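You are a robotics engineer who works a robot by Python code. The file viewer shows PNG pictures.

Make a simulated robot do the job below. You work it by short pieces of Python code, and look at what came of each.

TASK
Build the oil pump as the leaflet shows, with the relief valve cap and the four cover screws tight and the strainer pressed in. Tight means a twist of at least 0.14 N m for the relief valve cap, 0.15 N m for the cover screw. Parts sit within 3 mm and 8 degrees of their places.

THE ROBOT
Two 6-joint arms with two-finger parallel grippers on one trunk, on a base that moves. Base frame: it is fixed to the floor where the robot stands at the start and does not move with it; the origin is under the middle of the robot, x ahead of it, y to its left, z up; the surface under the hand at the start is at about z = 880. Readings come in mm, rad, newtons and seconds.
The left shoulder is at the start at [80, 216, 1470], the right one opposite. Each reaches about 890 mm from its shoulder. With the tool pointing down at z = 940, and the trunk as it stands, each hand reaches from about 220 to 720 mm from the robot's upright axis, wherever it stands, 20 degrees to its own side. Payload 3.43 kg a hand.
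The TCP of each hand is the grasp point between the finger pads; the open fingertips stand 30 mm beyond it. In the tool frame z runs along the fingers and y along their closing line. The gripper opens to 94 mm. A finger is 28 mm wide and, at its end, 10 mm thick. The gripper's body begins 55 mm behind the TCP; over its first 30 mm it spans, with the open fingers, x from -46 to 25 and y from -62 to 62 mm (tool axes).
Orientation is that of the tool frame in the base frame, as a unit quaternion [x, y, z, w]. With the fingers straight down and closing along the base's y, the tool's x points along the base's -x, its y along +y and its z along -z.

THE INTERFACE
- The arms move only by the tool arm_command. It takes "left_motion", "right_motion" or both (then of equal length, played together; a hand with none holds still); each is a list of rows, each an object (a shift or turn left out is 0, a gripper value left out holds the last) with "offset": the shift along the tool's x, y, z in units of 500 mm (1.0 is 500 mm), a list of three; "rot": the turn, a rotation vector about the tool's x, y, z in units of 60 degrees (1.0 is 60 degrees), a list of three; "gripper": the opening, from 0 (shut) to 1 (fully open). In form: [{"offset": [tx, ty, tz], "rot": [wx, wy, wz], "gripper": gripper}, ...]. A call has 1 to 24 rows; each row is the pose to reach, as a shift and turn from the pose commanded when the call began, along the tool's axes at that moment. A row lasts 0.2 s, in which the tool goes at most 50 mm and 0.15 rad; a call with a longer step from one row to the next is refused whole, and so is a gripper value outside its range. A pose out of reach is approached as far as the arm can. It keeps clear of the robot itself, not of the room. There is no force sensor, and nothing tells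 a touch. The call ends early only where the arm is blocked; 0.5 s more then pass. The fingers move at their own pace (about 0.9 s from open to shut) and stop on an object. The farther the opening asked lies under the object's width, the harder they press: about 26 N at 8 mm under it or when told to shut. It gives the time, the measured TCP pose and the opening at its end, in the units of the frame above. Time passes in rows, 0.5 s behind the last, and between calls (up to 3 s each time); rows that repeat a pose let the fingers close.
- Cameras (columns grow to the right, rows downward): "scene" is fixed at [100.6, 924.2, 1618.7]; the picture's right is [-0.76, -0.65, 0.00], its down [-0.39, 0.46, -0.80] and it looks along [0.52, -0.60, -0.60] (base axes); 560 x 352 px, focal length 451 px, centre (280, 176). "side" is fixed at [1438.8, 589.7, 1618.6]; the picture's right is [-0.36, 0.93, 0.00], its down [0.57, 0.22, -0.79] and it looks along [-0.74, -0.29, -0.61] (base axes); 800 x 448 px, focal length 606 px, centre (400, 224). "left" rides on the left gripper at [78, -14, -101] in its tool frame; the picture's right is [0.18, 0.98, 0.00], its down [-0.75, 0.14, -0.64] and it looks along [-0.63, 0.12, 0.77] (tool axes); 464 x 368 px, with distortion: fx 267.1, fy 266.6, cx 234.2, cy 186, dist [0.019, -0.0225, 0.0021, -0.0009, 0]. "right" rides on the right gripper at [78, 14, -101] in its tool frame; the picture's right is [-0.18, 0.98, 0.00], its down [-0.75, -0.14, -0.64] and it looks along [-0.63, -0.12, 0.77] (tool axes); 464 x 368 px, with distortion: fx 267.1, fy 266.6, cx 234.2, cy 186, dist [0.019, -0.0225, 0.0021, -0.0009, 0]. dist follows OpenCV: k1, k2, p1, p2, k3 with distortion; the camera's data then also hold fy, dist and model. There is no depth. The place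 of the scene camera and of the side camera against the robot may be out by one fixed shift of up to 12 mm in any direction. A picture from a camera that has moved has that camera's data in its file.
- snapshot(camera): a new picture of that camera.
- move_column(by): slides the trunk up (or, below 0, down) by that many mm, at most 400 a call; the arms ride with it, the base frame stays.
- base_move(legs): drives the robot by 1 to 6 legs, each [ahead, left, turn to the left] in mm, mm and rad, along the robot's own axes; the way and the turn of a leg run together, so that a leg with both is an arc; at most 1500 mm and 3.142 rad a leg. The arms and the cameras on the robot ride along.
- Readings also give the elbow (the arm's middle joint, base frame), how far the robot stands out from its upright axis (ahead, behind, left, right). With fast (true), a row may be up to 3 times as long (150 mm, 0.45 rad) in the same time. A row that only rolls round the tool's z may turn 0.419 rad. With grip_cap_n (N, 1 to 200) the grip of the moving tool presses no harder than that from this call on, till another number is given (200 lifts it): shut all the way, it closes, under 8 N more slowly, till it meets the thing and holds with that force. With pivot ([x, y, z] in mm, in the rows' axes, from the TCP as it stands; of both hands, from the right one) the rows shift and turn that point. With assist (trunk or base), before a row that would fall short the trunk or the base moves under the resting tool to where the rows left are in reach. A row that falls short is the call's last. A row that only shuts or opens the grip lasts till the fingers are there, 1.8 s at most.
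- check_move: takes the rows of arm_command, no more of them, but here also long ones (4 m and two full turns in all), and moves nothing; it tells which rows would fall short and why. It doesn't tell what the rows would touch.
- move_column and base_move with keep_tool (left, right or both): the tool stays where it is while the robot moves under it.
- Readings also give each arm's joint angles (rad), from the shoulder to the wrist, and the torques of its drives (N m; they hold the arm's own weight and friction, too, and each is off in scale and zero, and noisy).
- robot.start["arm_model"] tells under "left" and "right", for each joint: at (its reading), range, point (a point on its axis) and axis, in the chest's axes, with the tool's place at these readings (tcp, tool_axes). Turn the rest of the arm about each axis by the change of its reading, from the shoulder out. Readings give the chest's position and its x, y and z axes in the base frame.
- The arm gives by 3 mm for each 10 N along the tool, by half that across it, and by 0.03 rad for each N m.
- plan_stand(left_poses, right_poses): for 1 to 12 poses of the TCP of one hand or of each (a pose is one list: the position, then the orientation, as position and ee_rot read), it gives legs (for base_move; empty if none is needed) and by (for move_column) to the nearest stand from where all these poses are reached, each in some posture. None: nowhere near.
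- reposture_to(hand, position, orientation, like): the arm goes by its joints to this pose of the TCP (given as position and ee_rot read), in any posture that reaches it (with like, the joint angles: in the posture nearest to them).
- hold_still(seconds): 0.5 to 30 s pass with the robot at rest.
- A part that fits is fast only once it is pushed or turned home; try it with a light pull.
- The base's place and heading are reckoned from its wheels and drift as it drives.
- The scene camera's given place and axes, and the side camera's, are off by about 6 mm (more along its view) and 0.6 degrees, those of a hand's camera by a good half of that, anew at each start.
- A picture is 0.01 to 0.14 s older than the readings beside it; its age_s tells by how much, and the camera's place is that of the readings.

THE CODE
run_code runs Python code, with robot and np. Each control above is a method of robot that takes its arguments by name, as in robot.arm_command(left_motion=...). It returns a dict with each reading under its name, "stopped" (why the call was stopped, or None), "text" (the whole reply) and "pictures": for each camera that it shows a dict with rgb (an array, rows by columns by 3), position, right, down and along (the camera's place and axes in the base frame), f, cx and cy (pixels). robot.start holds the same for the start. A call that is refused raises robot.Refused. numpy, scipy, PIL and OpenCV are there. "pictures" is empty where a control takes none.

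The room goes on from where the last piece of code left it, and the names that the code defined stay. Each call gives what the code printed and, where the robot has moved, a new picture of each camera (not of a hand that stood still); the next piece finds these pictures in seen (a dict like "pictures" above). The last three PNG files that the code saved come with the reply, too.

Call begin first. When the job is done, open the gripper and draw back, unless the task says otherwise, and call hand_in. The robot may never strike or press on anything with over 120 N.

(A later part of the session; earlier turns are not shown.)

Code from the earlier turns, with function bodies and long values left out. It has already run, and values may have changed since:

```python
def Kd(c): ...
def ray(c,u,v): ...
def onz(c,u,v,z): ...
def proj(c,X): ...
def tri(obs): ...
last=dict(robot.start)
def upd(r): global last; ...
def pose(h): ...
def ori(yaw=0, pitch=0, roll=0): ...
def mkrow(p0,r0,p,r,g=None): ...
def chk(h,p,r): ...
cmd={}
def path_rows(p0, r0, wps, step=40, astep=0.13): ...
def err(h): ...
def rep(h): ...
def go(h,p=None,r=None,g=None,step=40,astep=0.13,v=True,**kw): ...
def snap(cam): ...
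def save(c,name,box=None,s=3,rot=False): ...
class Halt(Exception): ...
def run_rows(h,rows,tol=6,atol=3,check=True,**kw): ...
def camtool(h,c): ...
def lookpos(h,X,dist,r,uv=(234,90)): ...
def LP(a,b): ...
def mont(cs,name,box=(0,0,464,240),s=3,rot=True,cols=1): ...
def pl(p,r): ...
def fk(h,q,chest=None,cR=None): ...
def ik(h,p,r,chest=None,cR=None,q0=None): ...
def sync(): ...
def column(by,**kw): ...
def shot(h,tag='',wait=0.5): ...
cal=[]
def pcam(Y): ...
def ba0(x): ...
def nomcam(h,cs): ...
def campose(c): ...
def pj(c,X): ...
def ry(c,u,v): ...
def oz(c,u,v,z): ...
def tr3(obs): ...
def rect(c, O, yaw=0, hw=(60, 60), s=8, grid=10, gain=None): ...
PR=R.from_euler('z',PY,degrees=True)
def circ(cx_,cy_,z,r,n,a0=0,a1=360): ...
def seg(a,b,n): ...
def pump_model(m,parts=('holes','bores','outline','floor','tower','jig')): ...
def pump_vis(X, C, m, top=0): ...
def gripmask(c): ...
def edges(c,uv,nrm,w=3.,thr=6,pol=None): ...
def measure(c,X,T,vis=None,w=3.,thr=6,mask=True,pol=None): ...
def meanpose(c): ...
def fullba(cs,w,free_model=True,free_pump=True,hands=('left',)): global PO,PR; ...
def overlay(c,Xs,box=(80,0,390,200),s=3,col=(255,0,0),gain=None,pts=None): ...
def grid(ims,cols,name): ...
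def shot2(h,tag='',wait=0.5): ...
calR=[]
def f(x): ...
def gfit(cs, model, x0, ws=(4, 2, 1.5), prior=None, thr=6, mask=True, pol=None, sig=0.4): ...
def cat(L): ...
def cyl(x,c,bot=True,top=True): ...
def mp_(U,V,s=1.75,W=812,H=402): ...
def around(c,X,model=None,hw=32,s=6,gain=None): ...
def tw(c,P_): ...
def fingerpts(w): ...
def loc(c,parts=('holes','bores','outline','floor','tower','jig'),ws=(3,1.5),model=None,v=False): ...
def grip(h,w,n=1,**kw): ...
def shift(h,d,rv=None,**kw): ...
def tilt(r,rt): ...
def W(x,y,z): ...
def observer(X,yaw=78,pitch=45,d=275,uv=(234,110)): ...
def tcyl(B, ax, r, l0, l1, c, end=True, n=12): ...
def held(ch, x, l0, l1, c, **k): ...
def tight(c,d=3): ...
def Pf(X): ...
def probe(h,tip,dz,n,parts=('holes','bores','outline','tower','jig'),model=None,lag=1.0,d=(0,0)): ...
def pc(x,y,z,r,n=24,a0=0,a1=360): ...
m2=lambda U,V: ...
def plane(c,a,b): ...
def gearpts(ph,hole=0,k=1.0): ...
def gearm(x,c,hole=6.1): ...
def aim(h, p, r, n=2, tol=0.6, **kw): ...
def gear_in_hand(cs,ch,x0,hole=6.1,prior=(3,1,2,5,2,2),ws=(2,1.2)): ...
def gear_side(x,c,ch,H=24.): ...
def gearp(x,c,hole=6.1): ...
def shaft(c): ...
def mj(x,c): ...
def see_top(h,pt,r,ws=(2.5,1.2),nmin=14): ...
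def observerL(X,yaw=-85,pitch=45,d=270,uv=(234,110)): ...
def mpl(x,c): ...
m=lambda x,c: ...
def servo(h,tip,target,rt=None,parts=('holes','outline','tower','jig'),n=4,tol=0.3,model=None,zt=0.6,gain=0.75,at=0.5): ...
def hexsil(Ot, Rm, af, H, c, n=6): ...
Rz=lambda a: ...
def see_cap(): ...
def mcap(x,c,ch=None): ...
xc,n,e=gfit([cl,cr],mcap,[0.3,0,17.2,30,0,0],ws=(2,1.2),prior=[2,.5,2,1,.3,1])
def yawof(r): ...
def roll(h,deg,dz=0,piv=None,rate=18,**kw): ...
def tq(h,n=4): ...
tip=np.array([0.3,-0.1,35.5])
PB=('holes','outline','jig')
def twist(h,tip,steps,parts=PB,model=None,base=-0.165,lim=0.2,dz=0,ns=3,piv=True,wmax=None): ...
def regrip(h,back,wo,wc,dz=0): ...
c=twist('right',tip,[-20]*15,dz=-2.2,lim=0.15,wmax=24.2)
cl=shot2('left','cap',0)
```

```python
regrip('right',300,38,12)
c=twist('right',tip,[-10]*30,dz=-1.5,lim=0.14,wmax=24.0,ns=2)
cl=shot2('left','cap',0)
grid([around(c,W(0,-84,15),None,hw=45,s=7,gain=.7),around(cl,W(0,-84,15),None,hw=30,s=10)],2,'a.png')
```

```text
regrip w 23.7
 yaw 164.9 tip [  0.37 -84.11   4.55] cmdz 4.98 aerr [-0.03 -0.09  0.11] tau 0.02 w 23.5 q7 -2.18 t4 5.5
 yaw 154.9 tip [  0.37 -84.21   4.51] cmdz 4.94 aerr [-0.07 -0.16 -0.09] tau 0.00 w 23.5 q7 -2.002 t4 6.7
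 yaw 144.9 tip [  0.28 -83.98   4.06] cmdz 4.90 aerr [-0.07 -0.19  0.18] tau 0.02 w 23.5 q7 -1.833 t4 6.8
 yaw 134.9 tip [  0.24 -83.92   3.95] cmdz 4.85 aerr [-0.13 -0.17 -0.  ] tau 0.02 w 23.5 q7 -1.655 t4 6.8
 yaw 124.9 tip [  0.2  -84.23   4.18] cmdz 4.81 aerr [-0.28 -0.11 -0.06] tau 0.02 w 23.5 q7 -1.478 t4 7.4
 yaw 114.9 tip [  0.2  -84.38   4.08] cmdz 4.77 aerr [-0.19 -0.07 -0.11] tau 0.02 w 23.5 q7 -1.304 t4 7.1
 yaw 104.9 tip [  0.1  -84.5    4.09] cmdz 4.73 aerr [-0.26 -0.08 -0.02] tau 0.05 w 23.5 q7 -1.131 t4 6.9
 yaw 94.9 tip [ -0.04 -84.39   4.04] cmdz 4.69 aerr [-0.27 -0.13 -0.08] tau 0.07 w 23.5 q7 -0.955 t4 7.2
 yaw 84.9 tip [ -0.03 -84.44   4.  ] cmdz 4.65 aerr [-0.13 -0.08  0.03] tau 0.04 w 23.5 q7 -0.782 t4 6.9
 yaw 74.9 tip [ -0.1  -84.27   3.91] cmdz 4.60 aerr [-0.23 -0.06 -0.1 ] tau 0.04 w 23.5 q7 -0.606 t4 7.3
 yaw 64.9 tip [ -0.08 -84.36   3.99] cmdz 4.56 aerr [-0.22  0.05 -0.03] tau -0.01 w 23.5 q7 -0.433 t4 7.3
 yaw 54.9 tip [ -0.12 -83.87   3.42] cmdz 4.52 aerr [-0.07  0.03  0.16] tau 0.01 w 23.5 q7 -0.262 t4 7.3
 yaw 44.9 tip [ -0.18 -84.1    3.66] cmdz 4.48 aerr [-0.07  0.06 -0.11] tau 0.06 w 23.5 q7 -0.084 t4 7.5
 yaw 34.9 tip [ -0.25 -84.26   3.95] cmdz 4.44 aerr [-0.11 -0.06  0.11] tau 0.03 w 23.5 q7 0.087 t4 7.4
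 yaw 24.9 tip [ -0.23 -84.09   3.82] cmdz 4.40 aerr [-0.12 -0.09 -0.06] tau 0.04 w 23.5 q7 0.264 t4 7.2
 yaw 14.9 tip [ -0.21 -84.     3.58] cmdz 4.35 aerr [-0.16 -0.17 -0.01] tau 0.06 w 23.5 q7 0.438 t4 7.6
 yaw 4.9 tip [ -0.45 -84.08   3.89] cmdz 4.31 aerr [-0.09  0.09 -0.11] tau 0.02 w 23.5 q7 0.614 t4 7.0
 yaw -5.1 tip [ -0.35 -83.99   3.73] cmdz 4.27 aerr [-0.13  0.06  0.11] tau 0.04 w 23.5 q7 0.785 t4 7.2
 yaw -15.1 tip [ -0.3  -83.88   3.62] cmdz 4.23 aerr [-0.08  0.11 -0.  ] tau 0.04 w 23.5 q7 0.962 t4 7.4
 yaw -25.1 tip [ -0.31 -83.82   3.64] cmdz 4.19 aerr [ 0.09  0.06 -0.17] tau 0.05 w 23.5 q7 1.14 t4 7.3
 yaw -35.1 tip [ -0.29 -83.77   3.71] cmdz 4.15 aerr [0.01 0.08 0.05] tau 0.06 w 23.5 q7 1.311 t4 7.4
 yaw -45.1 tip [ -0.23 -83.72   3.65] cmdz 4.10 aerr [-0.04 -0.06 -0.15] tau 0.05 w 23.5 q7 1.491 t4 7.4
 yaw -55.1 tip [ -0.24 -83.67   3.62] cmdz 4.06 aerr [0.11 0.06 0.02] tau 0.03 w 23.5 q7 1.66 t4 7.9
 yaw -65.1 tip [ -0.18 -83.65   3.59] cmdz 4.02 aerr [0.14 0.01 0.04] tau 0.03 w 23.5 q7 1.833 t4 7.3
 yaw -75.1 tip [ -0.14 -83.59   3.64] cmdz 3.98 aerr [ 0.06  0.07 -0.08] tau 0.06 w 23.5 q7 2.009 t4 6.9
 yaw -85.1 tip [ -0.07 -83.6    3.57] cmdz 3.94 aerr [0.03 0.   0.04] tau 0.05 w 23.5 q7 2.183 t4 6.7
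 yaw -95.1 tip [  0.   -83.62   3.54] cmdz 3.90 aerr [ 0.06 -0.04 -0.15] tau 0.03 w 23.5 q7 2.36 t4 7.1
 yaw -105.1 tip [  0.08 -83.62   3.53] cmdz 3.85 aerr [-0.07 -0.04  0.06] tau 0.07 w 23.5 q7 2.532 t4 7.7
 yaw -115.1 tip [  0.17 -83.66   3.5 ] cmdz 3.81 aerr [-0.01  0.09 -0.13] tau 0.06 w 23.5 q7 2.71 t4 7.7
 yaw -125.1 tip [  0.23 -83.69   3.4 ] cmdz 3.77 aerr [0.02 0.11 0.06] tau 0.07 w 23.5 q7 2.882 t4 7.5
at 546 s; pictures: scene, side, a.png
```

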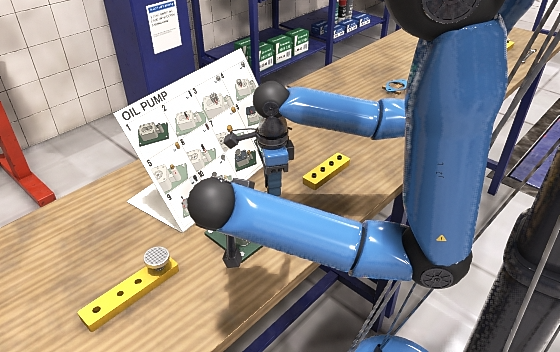

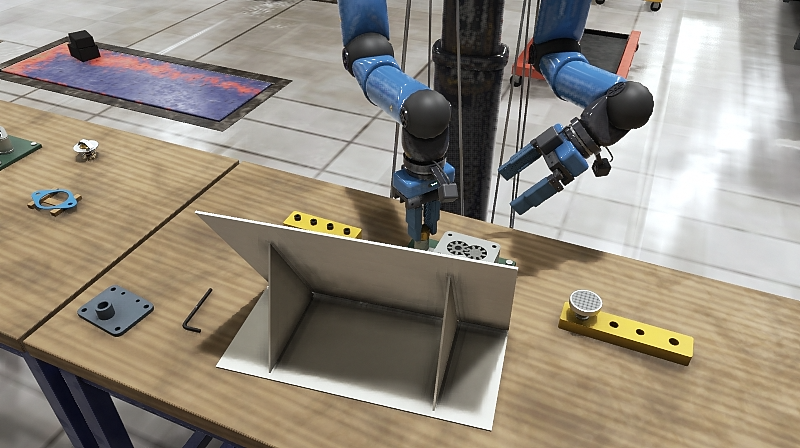

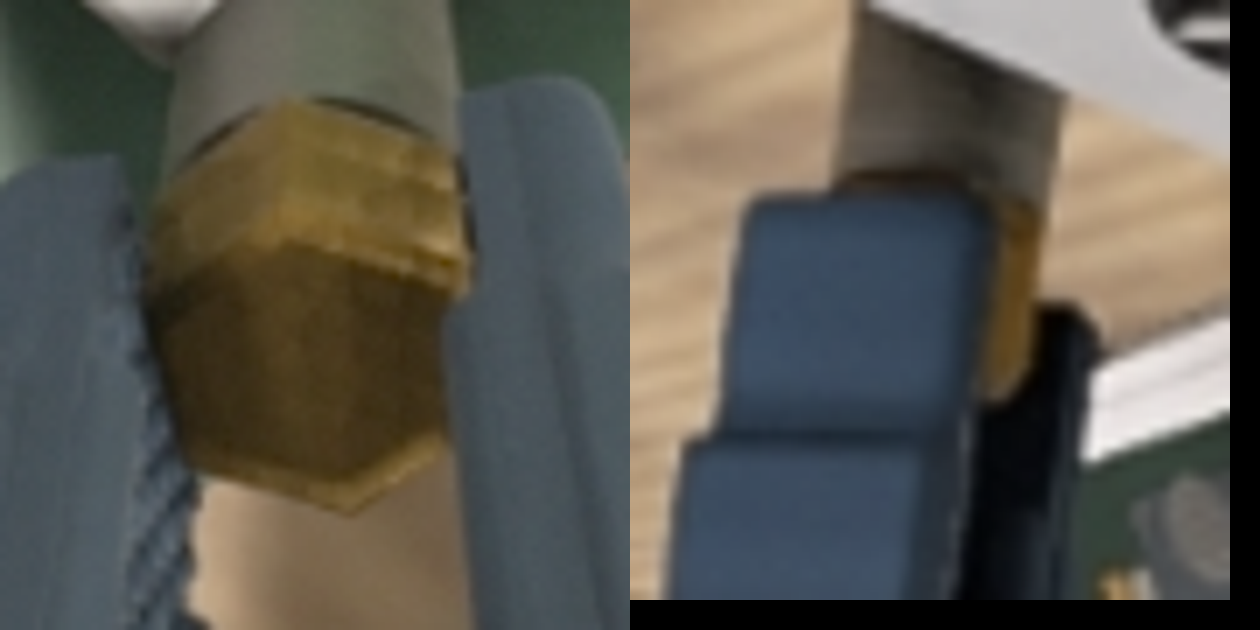

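```python
shift('right',[0,0,-0.6],v=False)
regrip('right',300,38,12)
c=twist('right',tip,[-10]*30,dz=-1.5,lim=0.14,wmax=24.1,ns=2)
cl=shot2('left','cap',0)
grid([around(c,W(0,-84,15),None,hw=45,s=7,gain=.7),around(cl,W(0,-84,15),None,hw=30,s=10)],2,'a.png')
```

```text
regrip w 23.4
 yaw 164.9 tip [  0.19 -84.04   4.06] cmdz 3.13 aerr [ 0.14 -0.23  0.  ] tau 0.04 w 23.3 q7 -2.178 t4 4.9
 yaw 154.9 tip [  0.23 -84.15   4.  ] cmdz 3.09 aerr [ 0.08 -0.36  0.08] tau 0.00 w 23.3 q7 -2.005 t4 4.8
 yaw 144.9 tip [  0.16 -83.79   3.5 ] cmdz 3.05 aerr [ 0.01 -0.37  0.07] tau 0.06 w 23.3 q7 -1.831 t4 5.2
 yaw 134.9 tip [  0.13 -83.85   3.54] cmdz 3.00 aerr [-0.1  -0.39  0.11] tau -0.02 w 23.3 q7 -1.656 t4 5.1
 yaw 124.9 tip [  0.14 -83.96   3.58] cmdz 2.96 aerr [-0.17 -0.34 -0.03] tau 0.01 w 23.3 q7 -1.478 t4 5.2
 yaw 114.9 tip [  0.12 -84.26   3.64] cmdz 2.92 aerr [-0.27 -0.3   0.01] tau 0.05 w 23.3 q7 -1.306 t4 5.4
 yaw 104.9 tip [  0.12 -84.27   3.57] cmdz 2.88 aerr [-0.34 -0.22 -0.02] tau 0.01 w 23.3 q7 -1.131 t4 5.6
 yaw 94.9 tip [ -0.02 -84.4    3.57] cmdz 2.84 aerr [-0.26 -0.23 -0.01] tau 0.02 w 23.3 q7 -0.955 t4 5.5
 yaw 84.9 tip [ -0.01 -84.31   3.49] cmdz 2.80 aerr [-0.23 -0.26  0.03] tau -0.02 w 23.3 q7 -0.78 t4 5.2
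 yaw 74.9 tip [  0.01 -84.28   3.49] cmdz 2.75 aerr [-0.36 -0.1   0.07] tau 0.05 w 23.3 q7 -0.607 t4 6.1
 yaw 64.9 tip [  0.04 -83.95   3.24] cmdz 2.71 aerr [-0.26 -0.11  0.08] tau 0.01 w 23.3 q7 -0.433 t4 7.0
 yaw 54.9 tip [  0.06 -83.69   2.82] cmdz 2.67 aerr [-0.14 -0.1   0.26] tau 0.03 w 23.3 q7 -0.262 t4 6.6
 yaw 44.9 tip [ -0.01 -83.98   3.15] cmdz 2.63 aerr [-0.16 -0.08  0.3 ] tau 0.06 w 23.3 q7 -0.089 t4 6.6
 yaw 34.9 tip [ -0.07 -84.14   3.36] cmdz 2.59 aerr [-0.06 -0.24  0.28] tau 0.08 w 23.3 q7 0.086 t4 6.7
 yaw 24.9 tip [ -0.09 -84.05   3.35] cmdz 2.55 aerr [-0.14 -0.04  0.5 ] tau 0.12 w 23.3 q7 0.255 t4 6.8
 yaw 14.9 tip [ -0.08 -83.93   3.19] cmdz 2.50 aerr [ 0.01 -0.05  0.49] tau 0.23 w 23.3 q7 0.428 t4 6.7
at 578 s; pictures: scene, right, side, a.png
```

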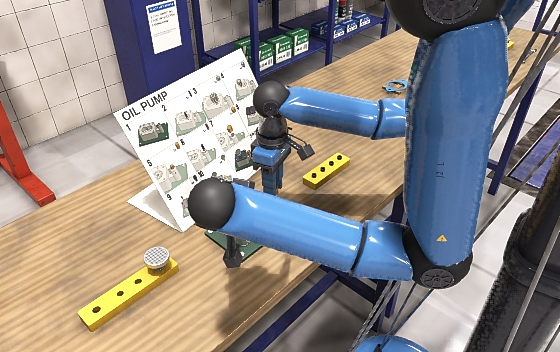

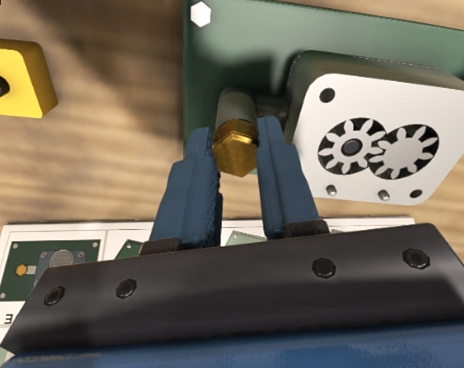

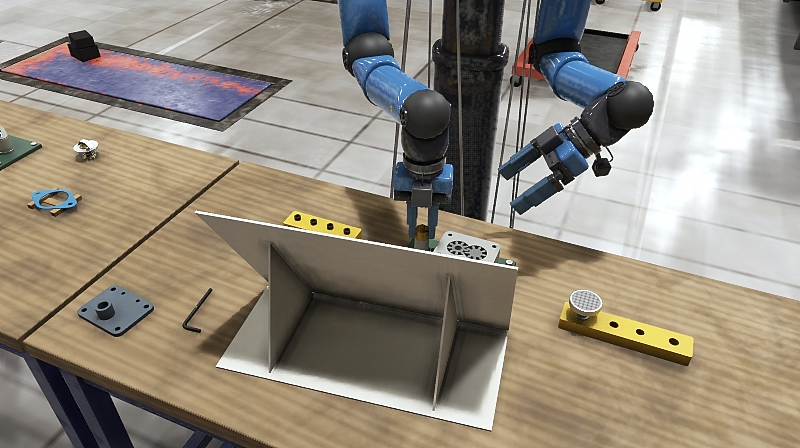

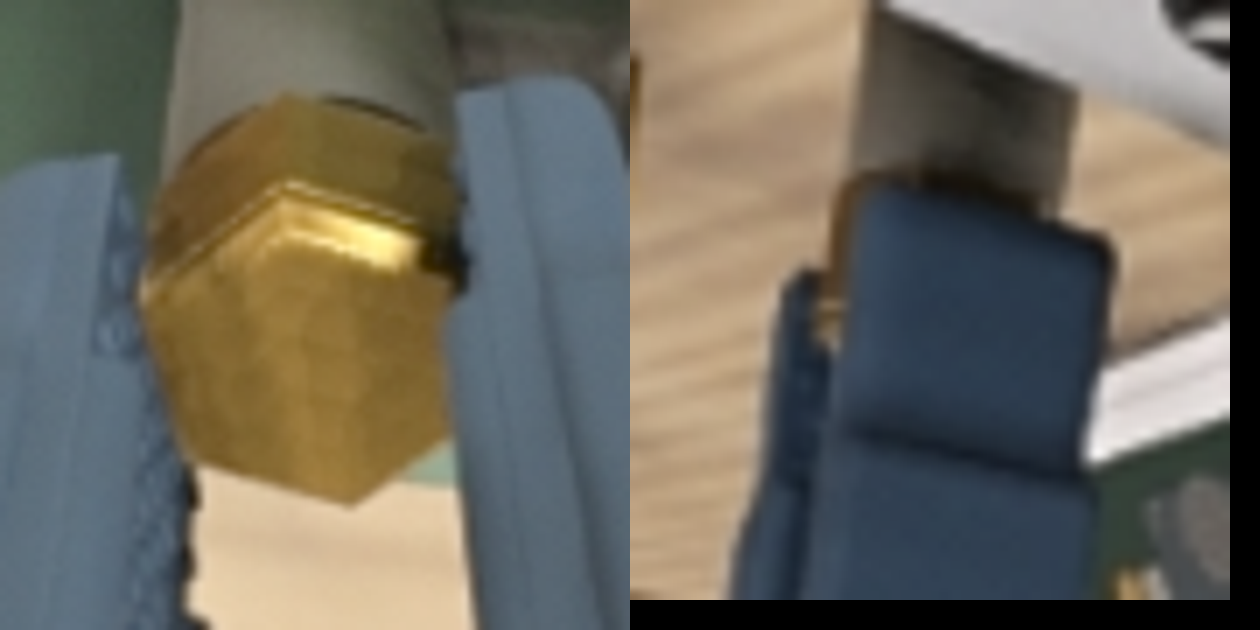

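```python
t=tq('right',12);print(t[:,6].mean()+0.165,t[:,6].std())
c=twist('right',tip,[-4]*5,dz=-1.5,lim=0.27,wmax=24.6,ns=10)
xc2,n,e=gfit([c],lambda x,k:mcap(x,k,c),xc,ws=(2,1.2),prior=[.01,.5,2,5,.01,.01]);print(xc2,n,e)
```

```text
0.16416666666666668 0.026912925436591906
 yaw 10.9 tip [  0.14 -83.93   3.56] cmdz 2.49 aerr [0.17 0.03 1.02] tau 0.45 w 24.0 q7 0.487 t4 6.3
[ 0.32 -0.23 18.16 32.53 -0.08 -0.2 ] 26 0.10743720009457856
at 590 s; pictures: scene, right, side
```

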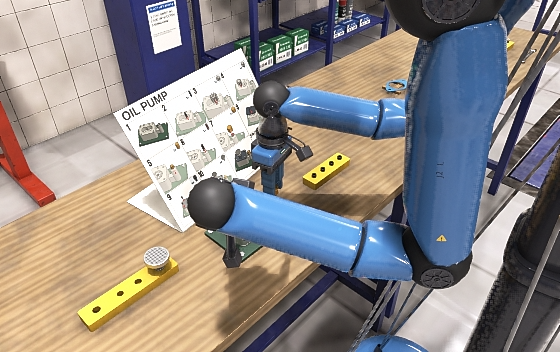

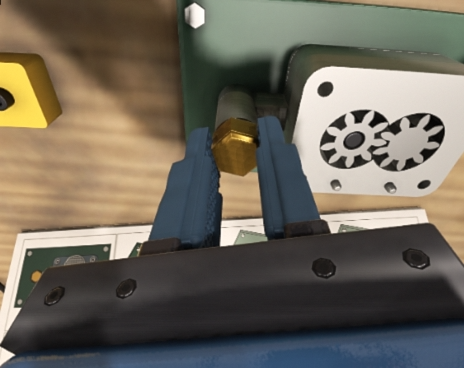

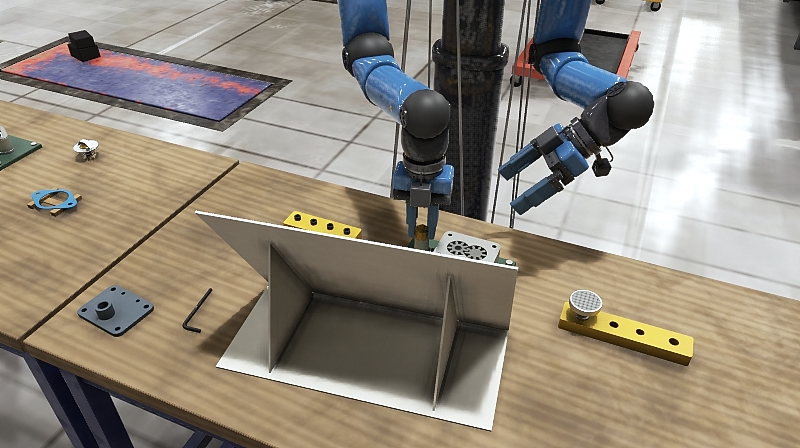

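```python
grip('right',40);shift('right',[0,0,45],step=12,v=False)
c=shot2('right','capdone');loc(c,PB);cl=shot2('left','capdone',0);loc(cl,PB)
xw,n,e=gfit([c,cl],lambda x,k:hexsil(W(*x[:3]),PR.as_matrix()@Rz(x[3]),23.6,17.9,k),[0,-84,22,14+2+90],ws=(2,1.2));print('cap',xw,n,e);CAPW=xw
# dowels
dv=[cal[i] for i in (0,1,6,7,9,10,12,13,15,16)]+[calR[i] for i in (0,1,6,8,12)]
for sy in (1,-1):
    def md(x,k):
        B=W(x[0],x[1],x[2]);return cat([tcyl(B,np.array([0,0,-1.]),x[3],1.2,x[2]-.5,k,n=5),tcyl(W(x[0],x[1],0),np.array([0,0,1.]),x[3],0,.1,k,n=1)])
    x,n,e=gfit(dv,md,[31,18*sy,6,2.7],ws=(1.5,1));print(x,n,e)
grid([around(k,W(31,-18,3),md(x,k)[0],hw=14,s=12) for k in dv[:12]],4,'a.png')
```

```text
cap [ -0.19 -84.28  21.4  105.6 ] 70 0.40955200276274495
[31.   18.    5.1   2.82] 407 0.11608467866250455
[ 31.   -18.02   4.94   2.86] 452 0.11314824735535836
at 593 s; pictures: scene, right, side, a.png
```

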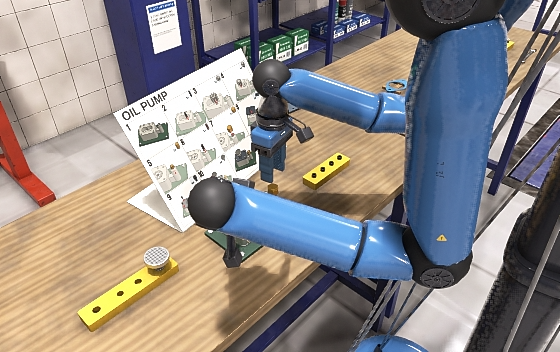

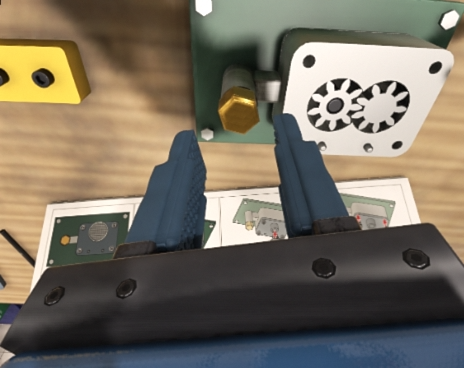

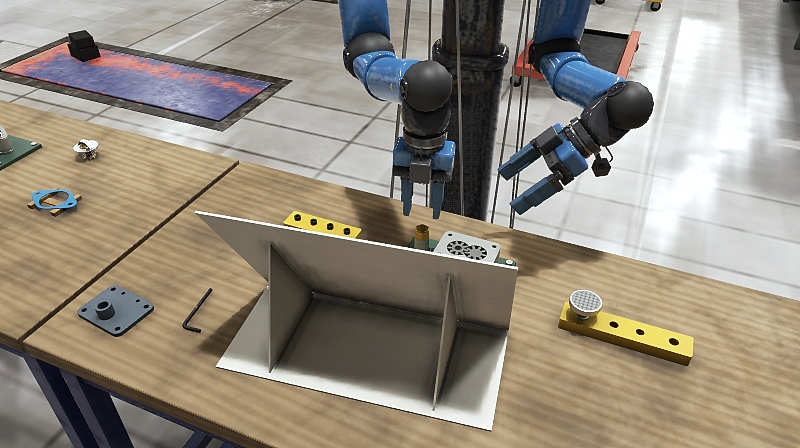

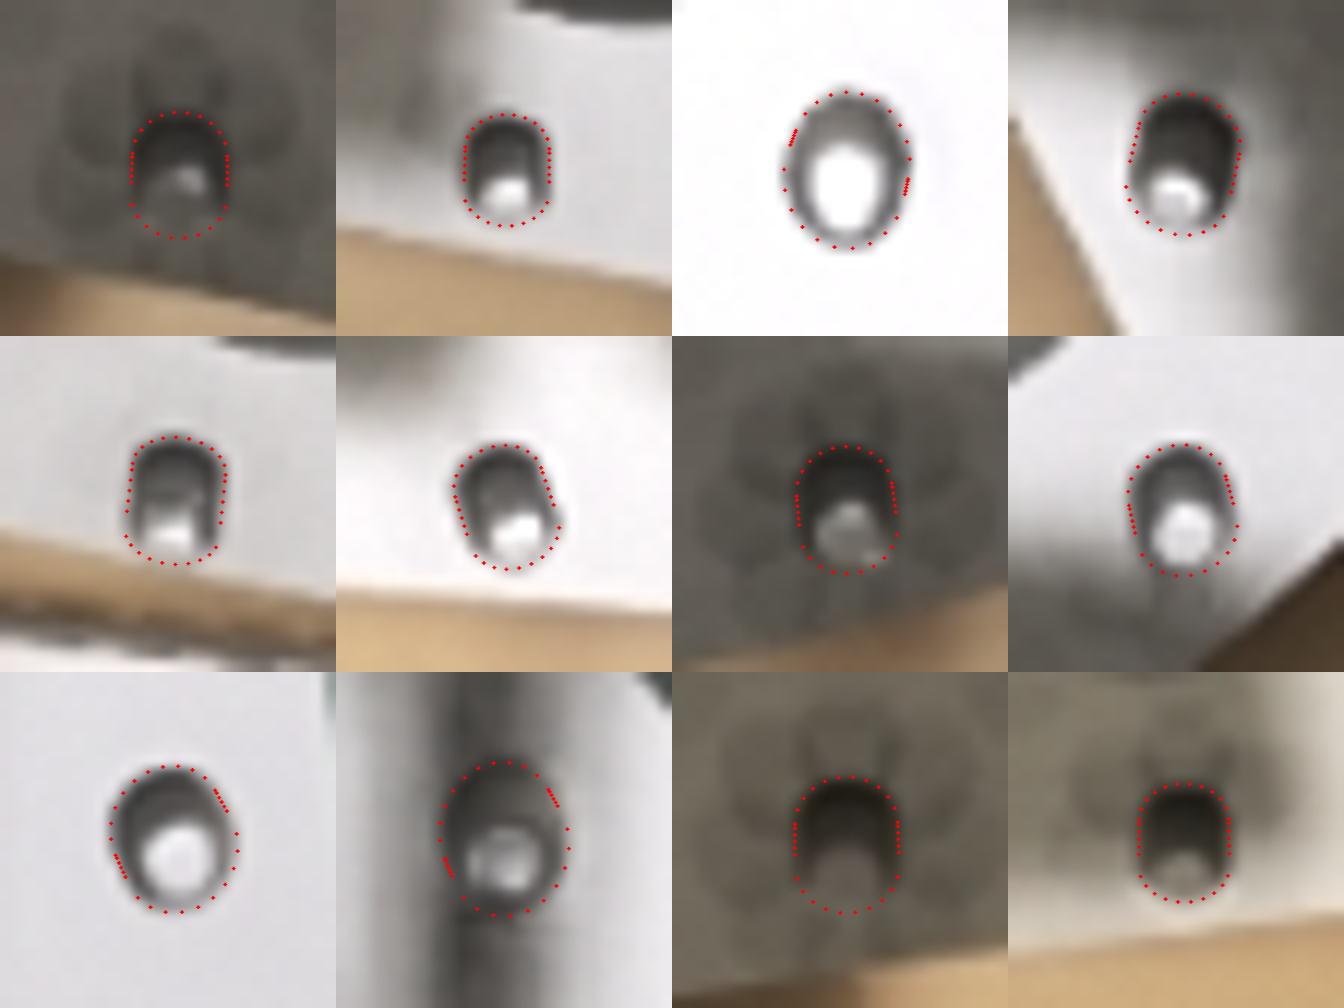

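```python
cR=np.array(last['chest axes']).T
for cz in (1340,1320,1300):
    print(cz,[ (np.round(q,2),round(e)) for q,e in [ik('right',np.array([960,-115,z]),ori(-90),np.array([220.4,259,cz]),cR,q0=[0,1,0,.5,0,-1.5,1.5]) for z in (920,990)]])
print(chk('left',[700,760,1230],ori(20,45)));print(chk('right',[760,-110,1210],ori(-10,35)))
go('left',[620,620,1120],ori(-20,40),v=False);go('left',[700,760,1230],ori(20,45))
go('right',[660,150,1100],ori(0,20),v=False);go('right',[760,-110,1210],ori(-10,35))
print(last['left_elbow'],last['right_elbow'])
```

```text
1340 [(array([ 0.37,  1.15,  0.22,  0.  , -1.36,  1.31]), 8), (array([ 0.37,  1.1 ,  0.55,  0.  , -1.65,  1.31]), 0)]
1320 [(array([ 0.37,  1.18,  0.22,  0.  , -1.39,  1.31]), 3), (array([ 0.37,  1.1 ,  0.61,  0.  , -1.71,  1.31]), 0)]
1300 [(array([ 0.37,  1.13,  0.38,  0.  , -1.51,  1.31]), 0), (array([ 0.37,  1.1 ,  0.66,  0.  , -1.77,  1.31]), 0)]
every row is in reach
every row is in reach
left at [ 702.   760.3 1228.3] err [ 2.   0.3 -1.7] aerr [-0.11  0.3   0.31] w 93.9 q [0.557, 0.264, 0.0, 2.147, 0.218, -1.651, -0.206] t 596.5
right at [ 760.1 -109.6 1212.8] err [0.1 0.4 2.8] aerr [ 0.02 -0.05  0.38] w 39.7 q [0.529, 0.234, 0.0, 2.215, 0.148, -1.85, -0.166] t 600.2
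[377.0, 562.5, 1165.2] [433.1, 2.3, 1158.3]
at 600 s; pictures: scene, right, left, side
```

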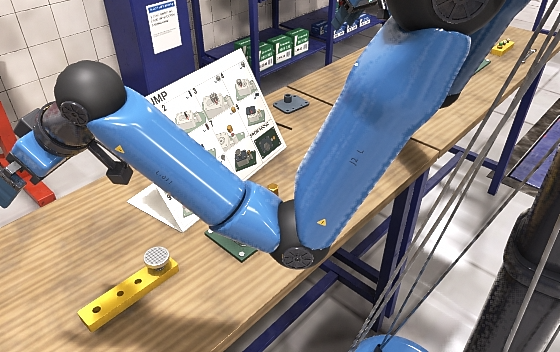

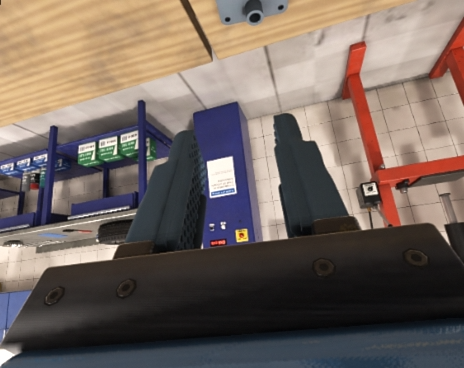

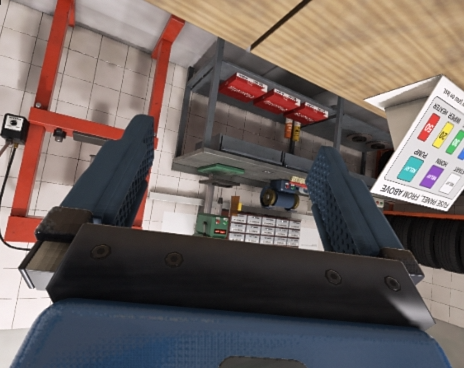

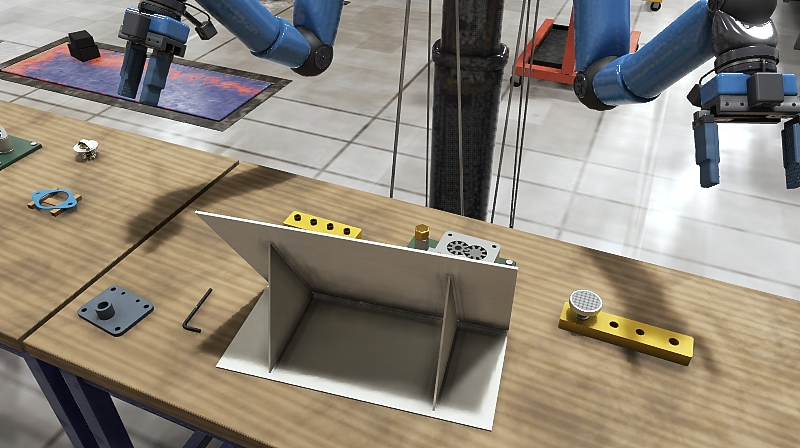

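```python
go('left',[790,850,1240],ori(25,45));go('right',[880,-130,1220],ori(-10,30))
print(last['left_elbow'],last['right_elbow'])
column(-210);print(last['left_elbow'],last['right_elbow'],pose('left')[0],pose('right')[0])
kv=[]
for p,rr in [([880,-115,1000],ori(0,0)),([945,-115,990],ori(0,0)),([945,-125,990],ori(-50,0)),([940,-130,990],ori(-100,0))]:
    go('right',p,rr,g=1,v=False,step=25);kv.append(shot2('right','cover'))
mont(kv,'a.png',box=(60,0,410,220),s=2.3,rot=False,cols=2)
```

```text
left at [ 789.7  849.9 1238. ] err [-0.3 -0.1 -2. ] aerr [-0.07  0.2   0.11] w 93.9 q [0.567, 0.552, 0.0, 1.7, 0.168, -1.484, -0.187] t 601.5
right at [ 878.5 -129.1 1224.4] err [-1.5  0.9  4.4] aerr [-0.08 -0.24  0.01] w 39.7 q [0.454, 0.557, 0.0, 1.752, 0.089, -1.787, -0.129] t 602.8
[446.2, 617.2, 1212.5] [534.1, -21.1, 1215.4]
chest [220.6, 258.2, 1297.6] [-626.0, 214.0]
[448.1, 618.2, 1004.3] [532.2, -23.9, 1007.1] [ 790.9  849.6 1030.5] [ 878.5 -128.4 1014.7]
Traceback (most recent call last):
  File "code72", line 7, in <module>
    go('right',p,rr,g=1,v=False,step=25);kv.append(shot2('right','cover'))
    ~~^^^^^^^^^^^^^^^^^^^^^^^^^^^^^^^^^^
  File "code4", line 32, in go
    res=run_rows(h,path_rows(p0,r0,[(p,r,g)],step,astep),**kw)
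  File "code5", line 10, in run_rows
    if 'every row is in reach' not in t: raise Halt('reach: '+t)
                                         ^^^^^^^^^^^^^^^^^^^^^^^
Halt: reach: right hand would fall short: row 4, 5 (row 4: joint 5 at its end (1 is at the shoulder); short by 3.0 mm and 0.105 rad; the last pose is in reach with the trunk moved by 50.0 mm; with assist the robot looks for a place from which the rows are in reach)
at 606 s; pictures: scene, right, left, side
```

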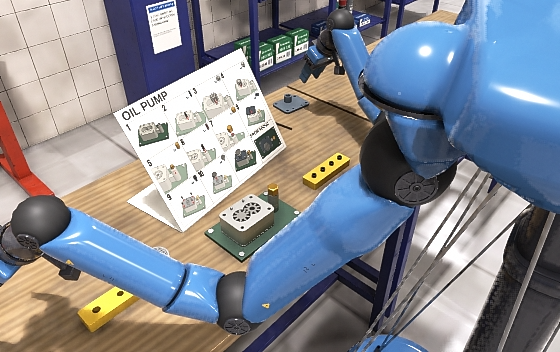

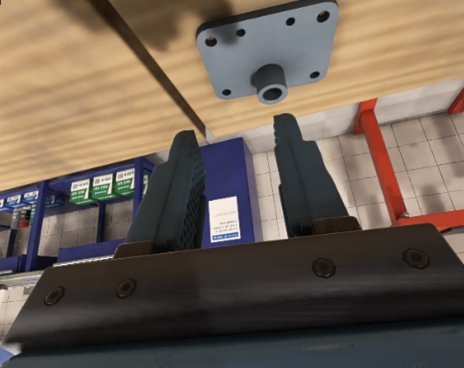

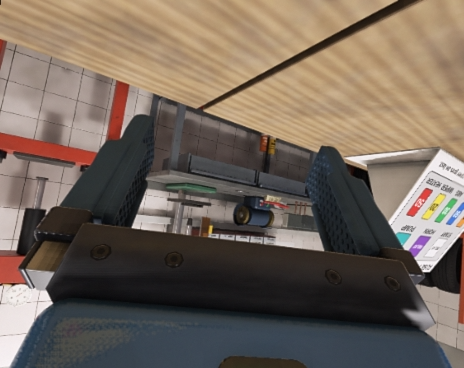

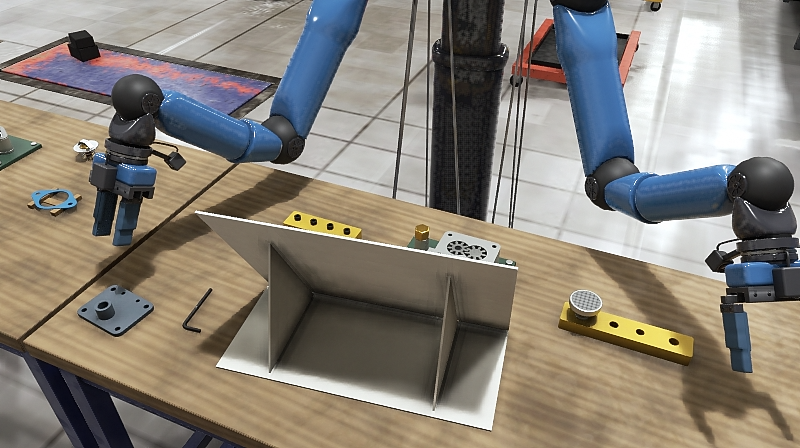

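```python
kv=[shot2('right','cover',0)]
for p,rr in [([915,-115,985],ori(0,0)),([950,-115,985],ori(0,0)),([948,-125,985],ori(-50,0)),([942,-130,985],ori(-100,0))]:
    go('right',p,rr,g=1,v=False,step=25);kv.append(shot2('right','cover'))
mont(kv[1:],'a.png',box=(60,0,410,220),s=2.3,rot=False,cols=2)
```

```text
at 614 s; pictures: scene, right, side, a.png
```

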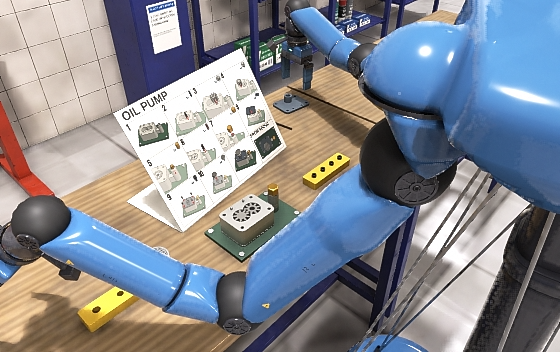

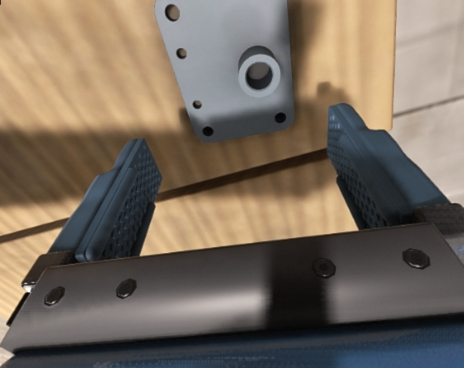

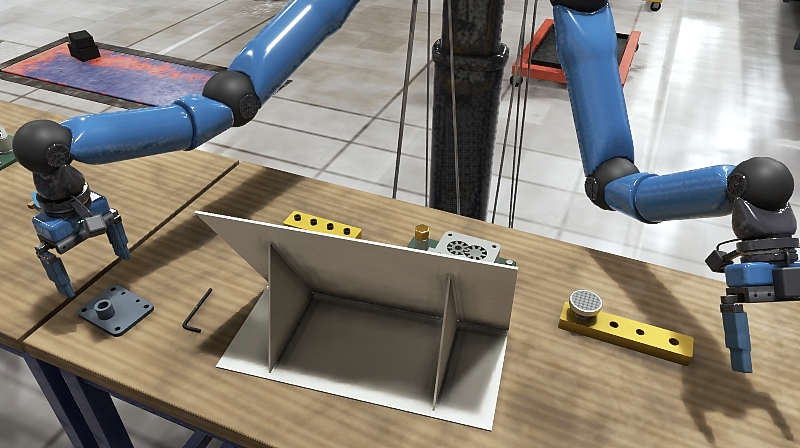

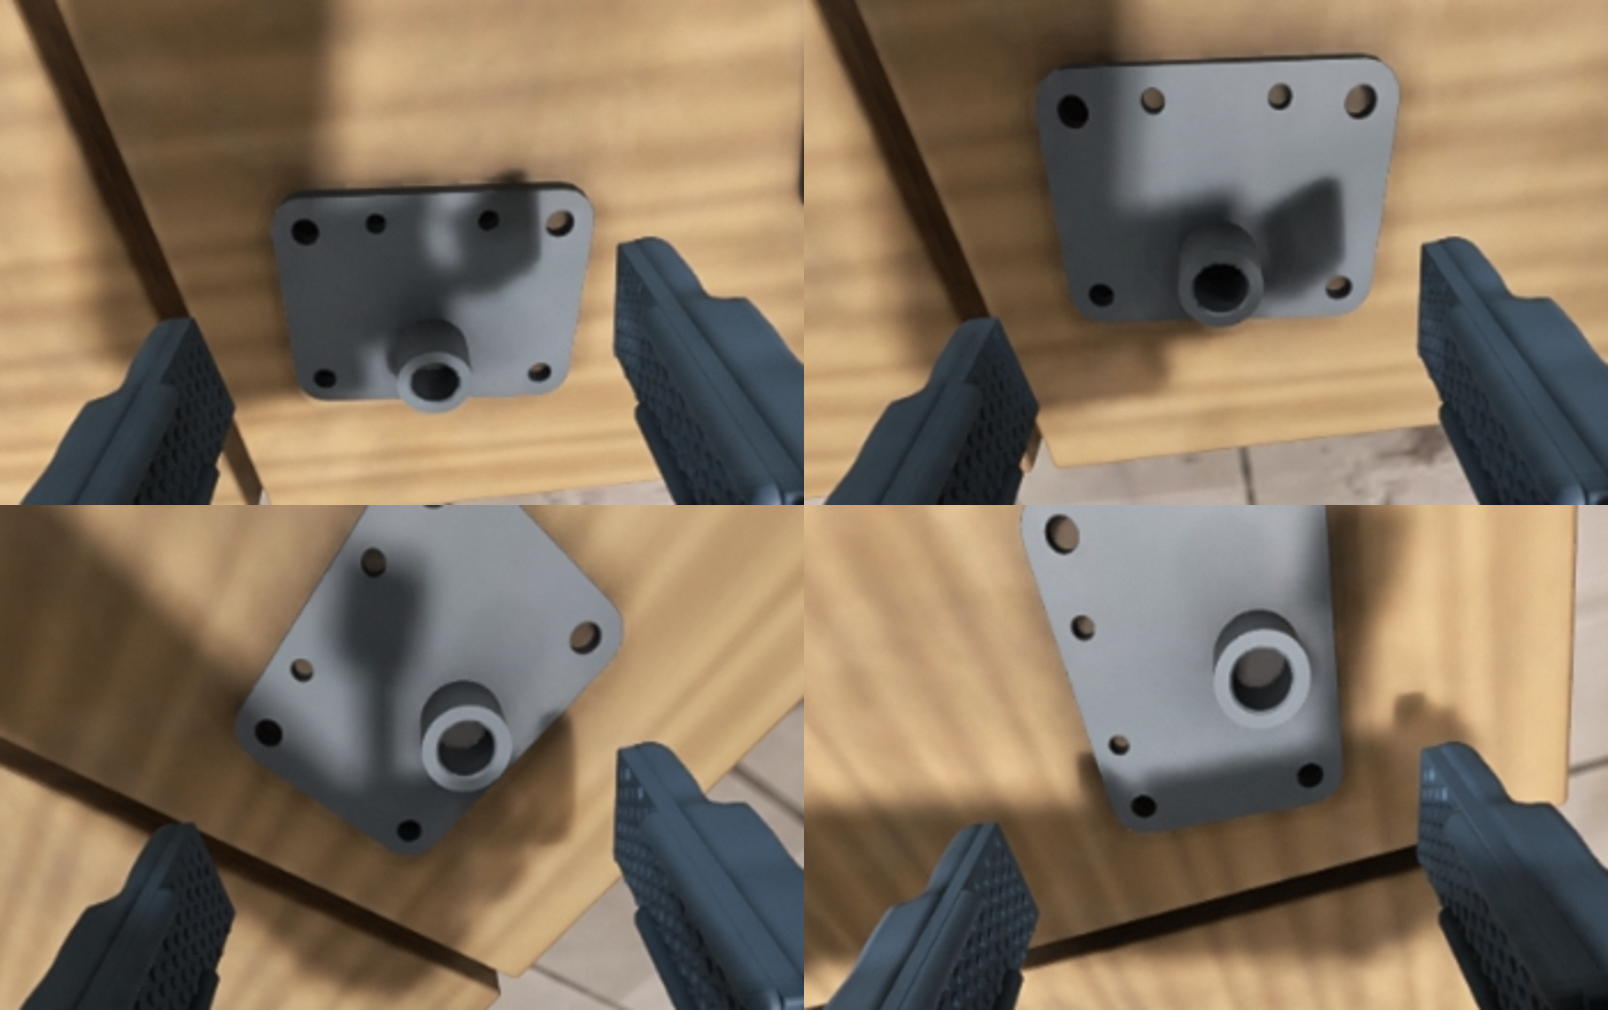

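```python
m3=lambda U,V:((U%804+.5)/2.3+59.5,(V%505+.5)/2.3-.5)
A_=tr3([(kv[1],*m3(305,231)),(kv[2],*m3(1073,111)),(kv[3],*m3(268,733)),(kv[4],*m3(1143,805))])[0]
B_=tr3([(kv[1],*m3(539,371)),(kv[2],*m3(1338,286)),(kv[3],*m3(585,637))])[0]
BS=tr3([(kv[1],*m3(435,381)),(kv[2],*m3(1220,287)),(kv[3],*m3(466,747)),(kv[4],*m3(1261,679))]);print(A_,B_,BS)
CM=dict(hr=4.4,dr=3.3,bx=-20.,bh=22.,ro=12.,ri=7.6)
def cover_model(m,boss=True,holes=True):
    L=[circ(sx*29,sy*41,0,m['hr'],16) for sx in(1,-1) for sy in(1,-1)] if holes else []
    L+=[circ(31,sy*18,0,m['dr'],14) for sy in(1,-1)]
    for s_ in(1,-1): L+=[seg([s_*40,-38,0],[s_*40,38,0],20),seg([-26,s_*52,0],[26,s_*52,0],14)]
    if boss: L+=[circ(m['bx'],0,m['bh'],m['ro'],24),circ(m['bx'],0,m['bh'],m['ri'],20)]
    return cat(L)
Cc=(A_+B_)/2;d=A_-B_;ya=np.degrees(np.arctan2(d[1],d[0])-np.arctan2(82,58));print(Cc,ya,Rz(ya).T@(BS[0]-Cc))
b=Rz(ya).T@(BS[0]-Cc);CM['bx']=b[0];CM['bh']=b[2]
def mcv(x,c):
    m=dict(CM) if len(x)==4 else dict(zip(CM,x[4:]));X,T=cover_model(m);return X@Rz(x[3]).T+x[:3],T@Rz(x[3]).T
xk,n,e=gfit(kv,mcv,[*Cc,ya,*CM.values()],ws=(2.5,1.5,1.2));print(xk,n,e);CM=dict(zip(CM,xk[4:]));xk=xk[:4]
grid([overlay(k,mcv(xk,k)[0],(110,0,370,200),3) for k in kv[1:]],2,'a.png')
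```

```text
[ 910.76 -147.45  887.47] [981.37 -75.41 886.54] (array([ 962.9 , -114.08,  908.26]), [array([-0.9,  0.1]), array([ 1. , -0.4]), array([0.4, 0.3]), array([-0.2,  0. ])])
[ 946.06 -111.43  887.01] -189.1523485695312 [-17.04  -0.06  21.25]
[ 946.18 -111.52  887.62 -189.2     4.38    3.3   -17.21   22.05   13.05    8.43] 653 0.37150926548198726
at 614 s; pictures: a.png
```

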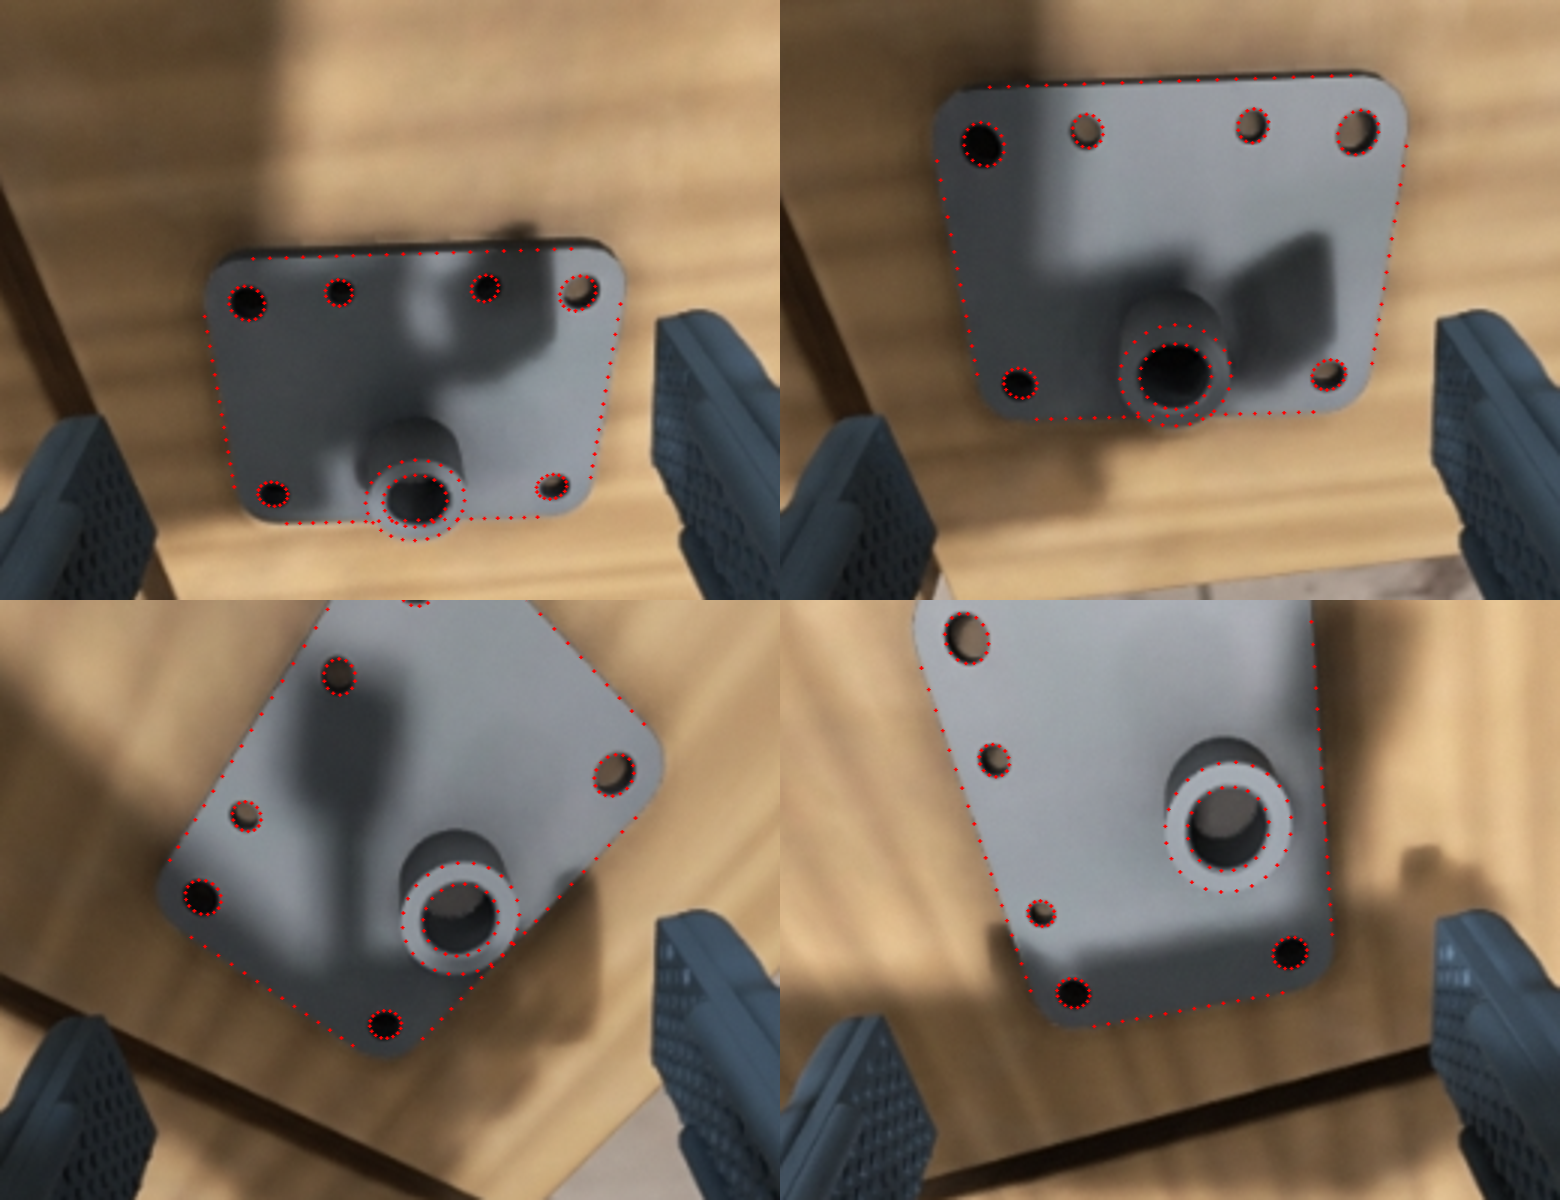

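```python
bs=xk[:3]+Rz(xk[3])@[CM['bx'],0,CM['bh']];yaw=xk[3]+90;print(bs,yaw,chk('right',[bs[0],bs[1],922],ori(yaw)))
go('right',[bs[0],bs[1],955],ori(yaw),g=48/94,step=15)
def see_cover():
    c=shot2('right','cover');c['mk']=np.zeros((368,464),bool);c['mk'][210:]=1
    x,n,e=gfit([c],lambda x,c:mcv(np.r_[x[:2],xk[2],x[2]],c),[xk[0],xk[1],xk[3]],ws=(3,1.5))
    b=np.r_[x[:2],xk[2]]+Rz(x[2])@[CM['bx'],0,CM['bh']];t=c['mr'].inv().apply(b-c['mp']);print('boss in tool',t,x,n,e,tilt(c['mr'],ori(yaw)))
    if n<70 or e>0.5: raise Halt('not seen')
    return c,t,x
c,t,x=see_cover()
shift('right',cmd['right'][1].apply(t-[0,0,13]),step=8,v=False)
c2,t,x2=see_cover()
grid([overlay(k,mcv(np.r_[xx[:2],xk[2],xx[2]],k)[0],(80,0,370,240),2.7) for k,xx in((c,x),(c2,x2))],2,'a.png')
```

```text
[ 963.17 -114.28  909.67] -99.20397392944045 every row is in reach
right at [ 960.5 -114.3  956.2] err [-2.67 -0.02  1.2 ] aerr [-0.24  0.1   0.12] w 48.3 q [0.363, 1.105, 0.0, 0.562, -0.005, -1.665, 1.477] t 615.3
boss in tool [-0.08  0.63 45.47] [ 945.01 -111.63 -189.11] 168 0.22648264045424302 [-0.35 -0.02  0.14]
boss in tool [ 0.41 -1.35 12.4 ] [ 944.96 -111.42 -189.11] 152 0.2338065607187325 [-0.32  0.03  0.05]
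at 618 s; pictures: scene, right, side, a.png
```

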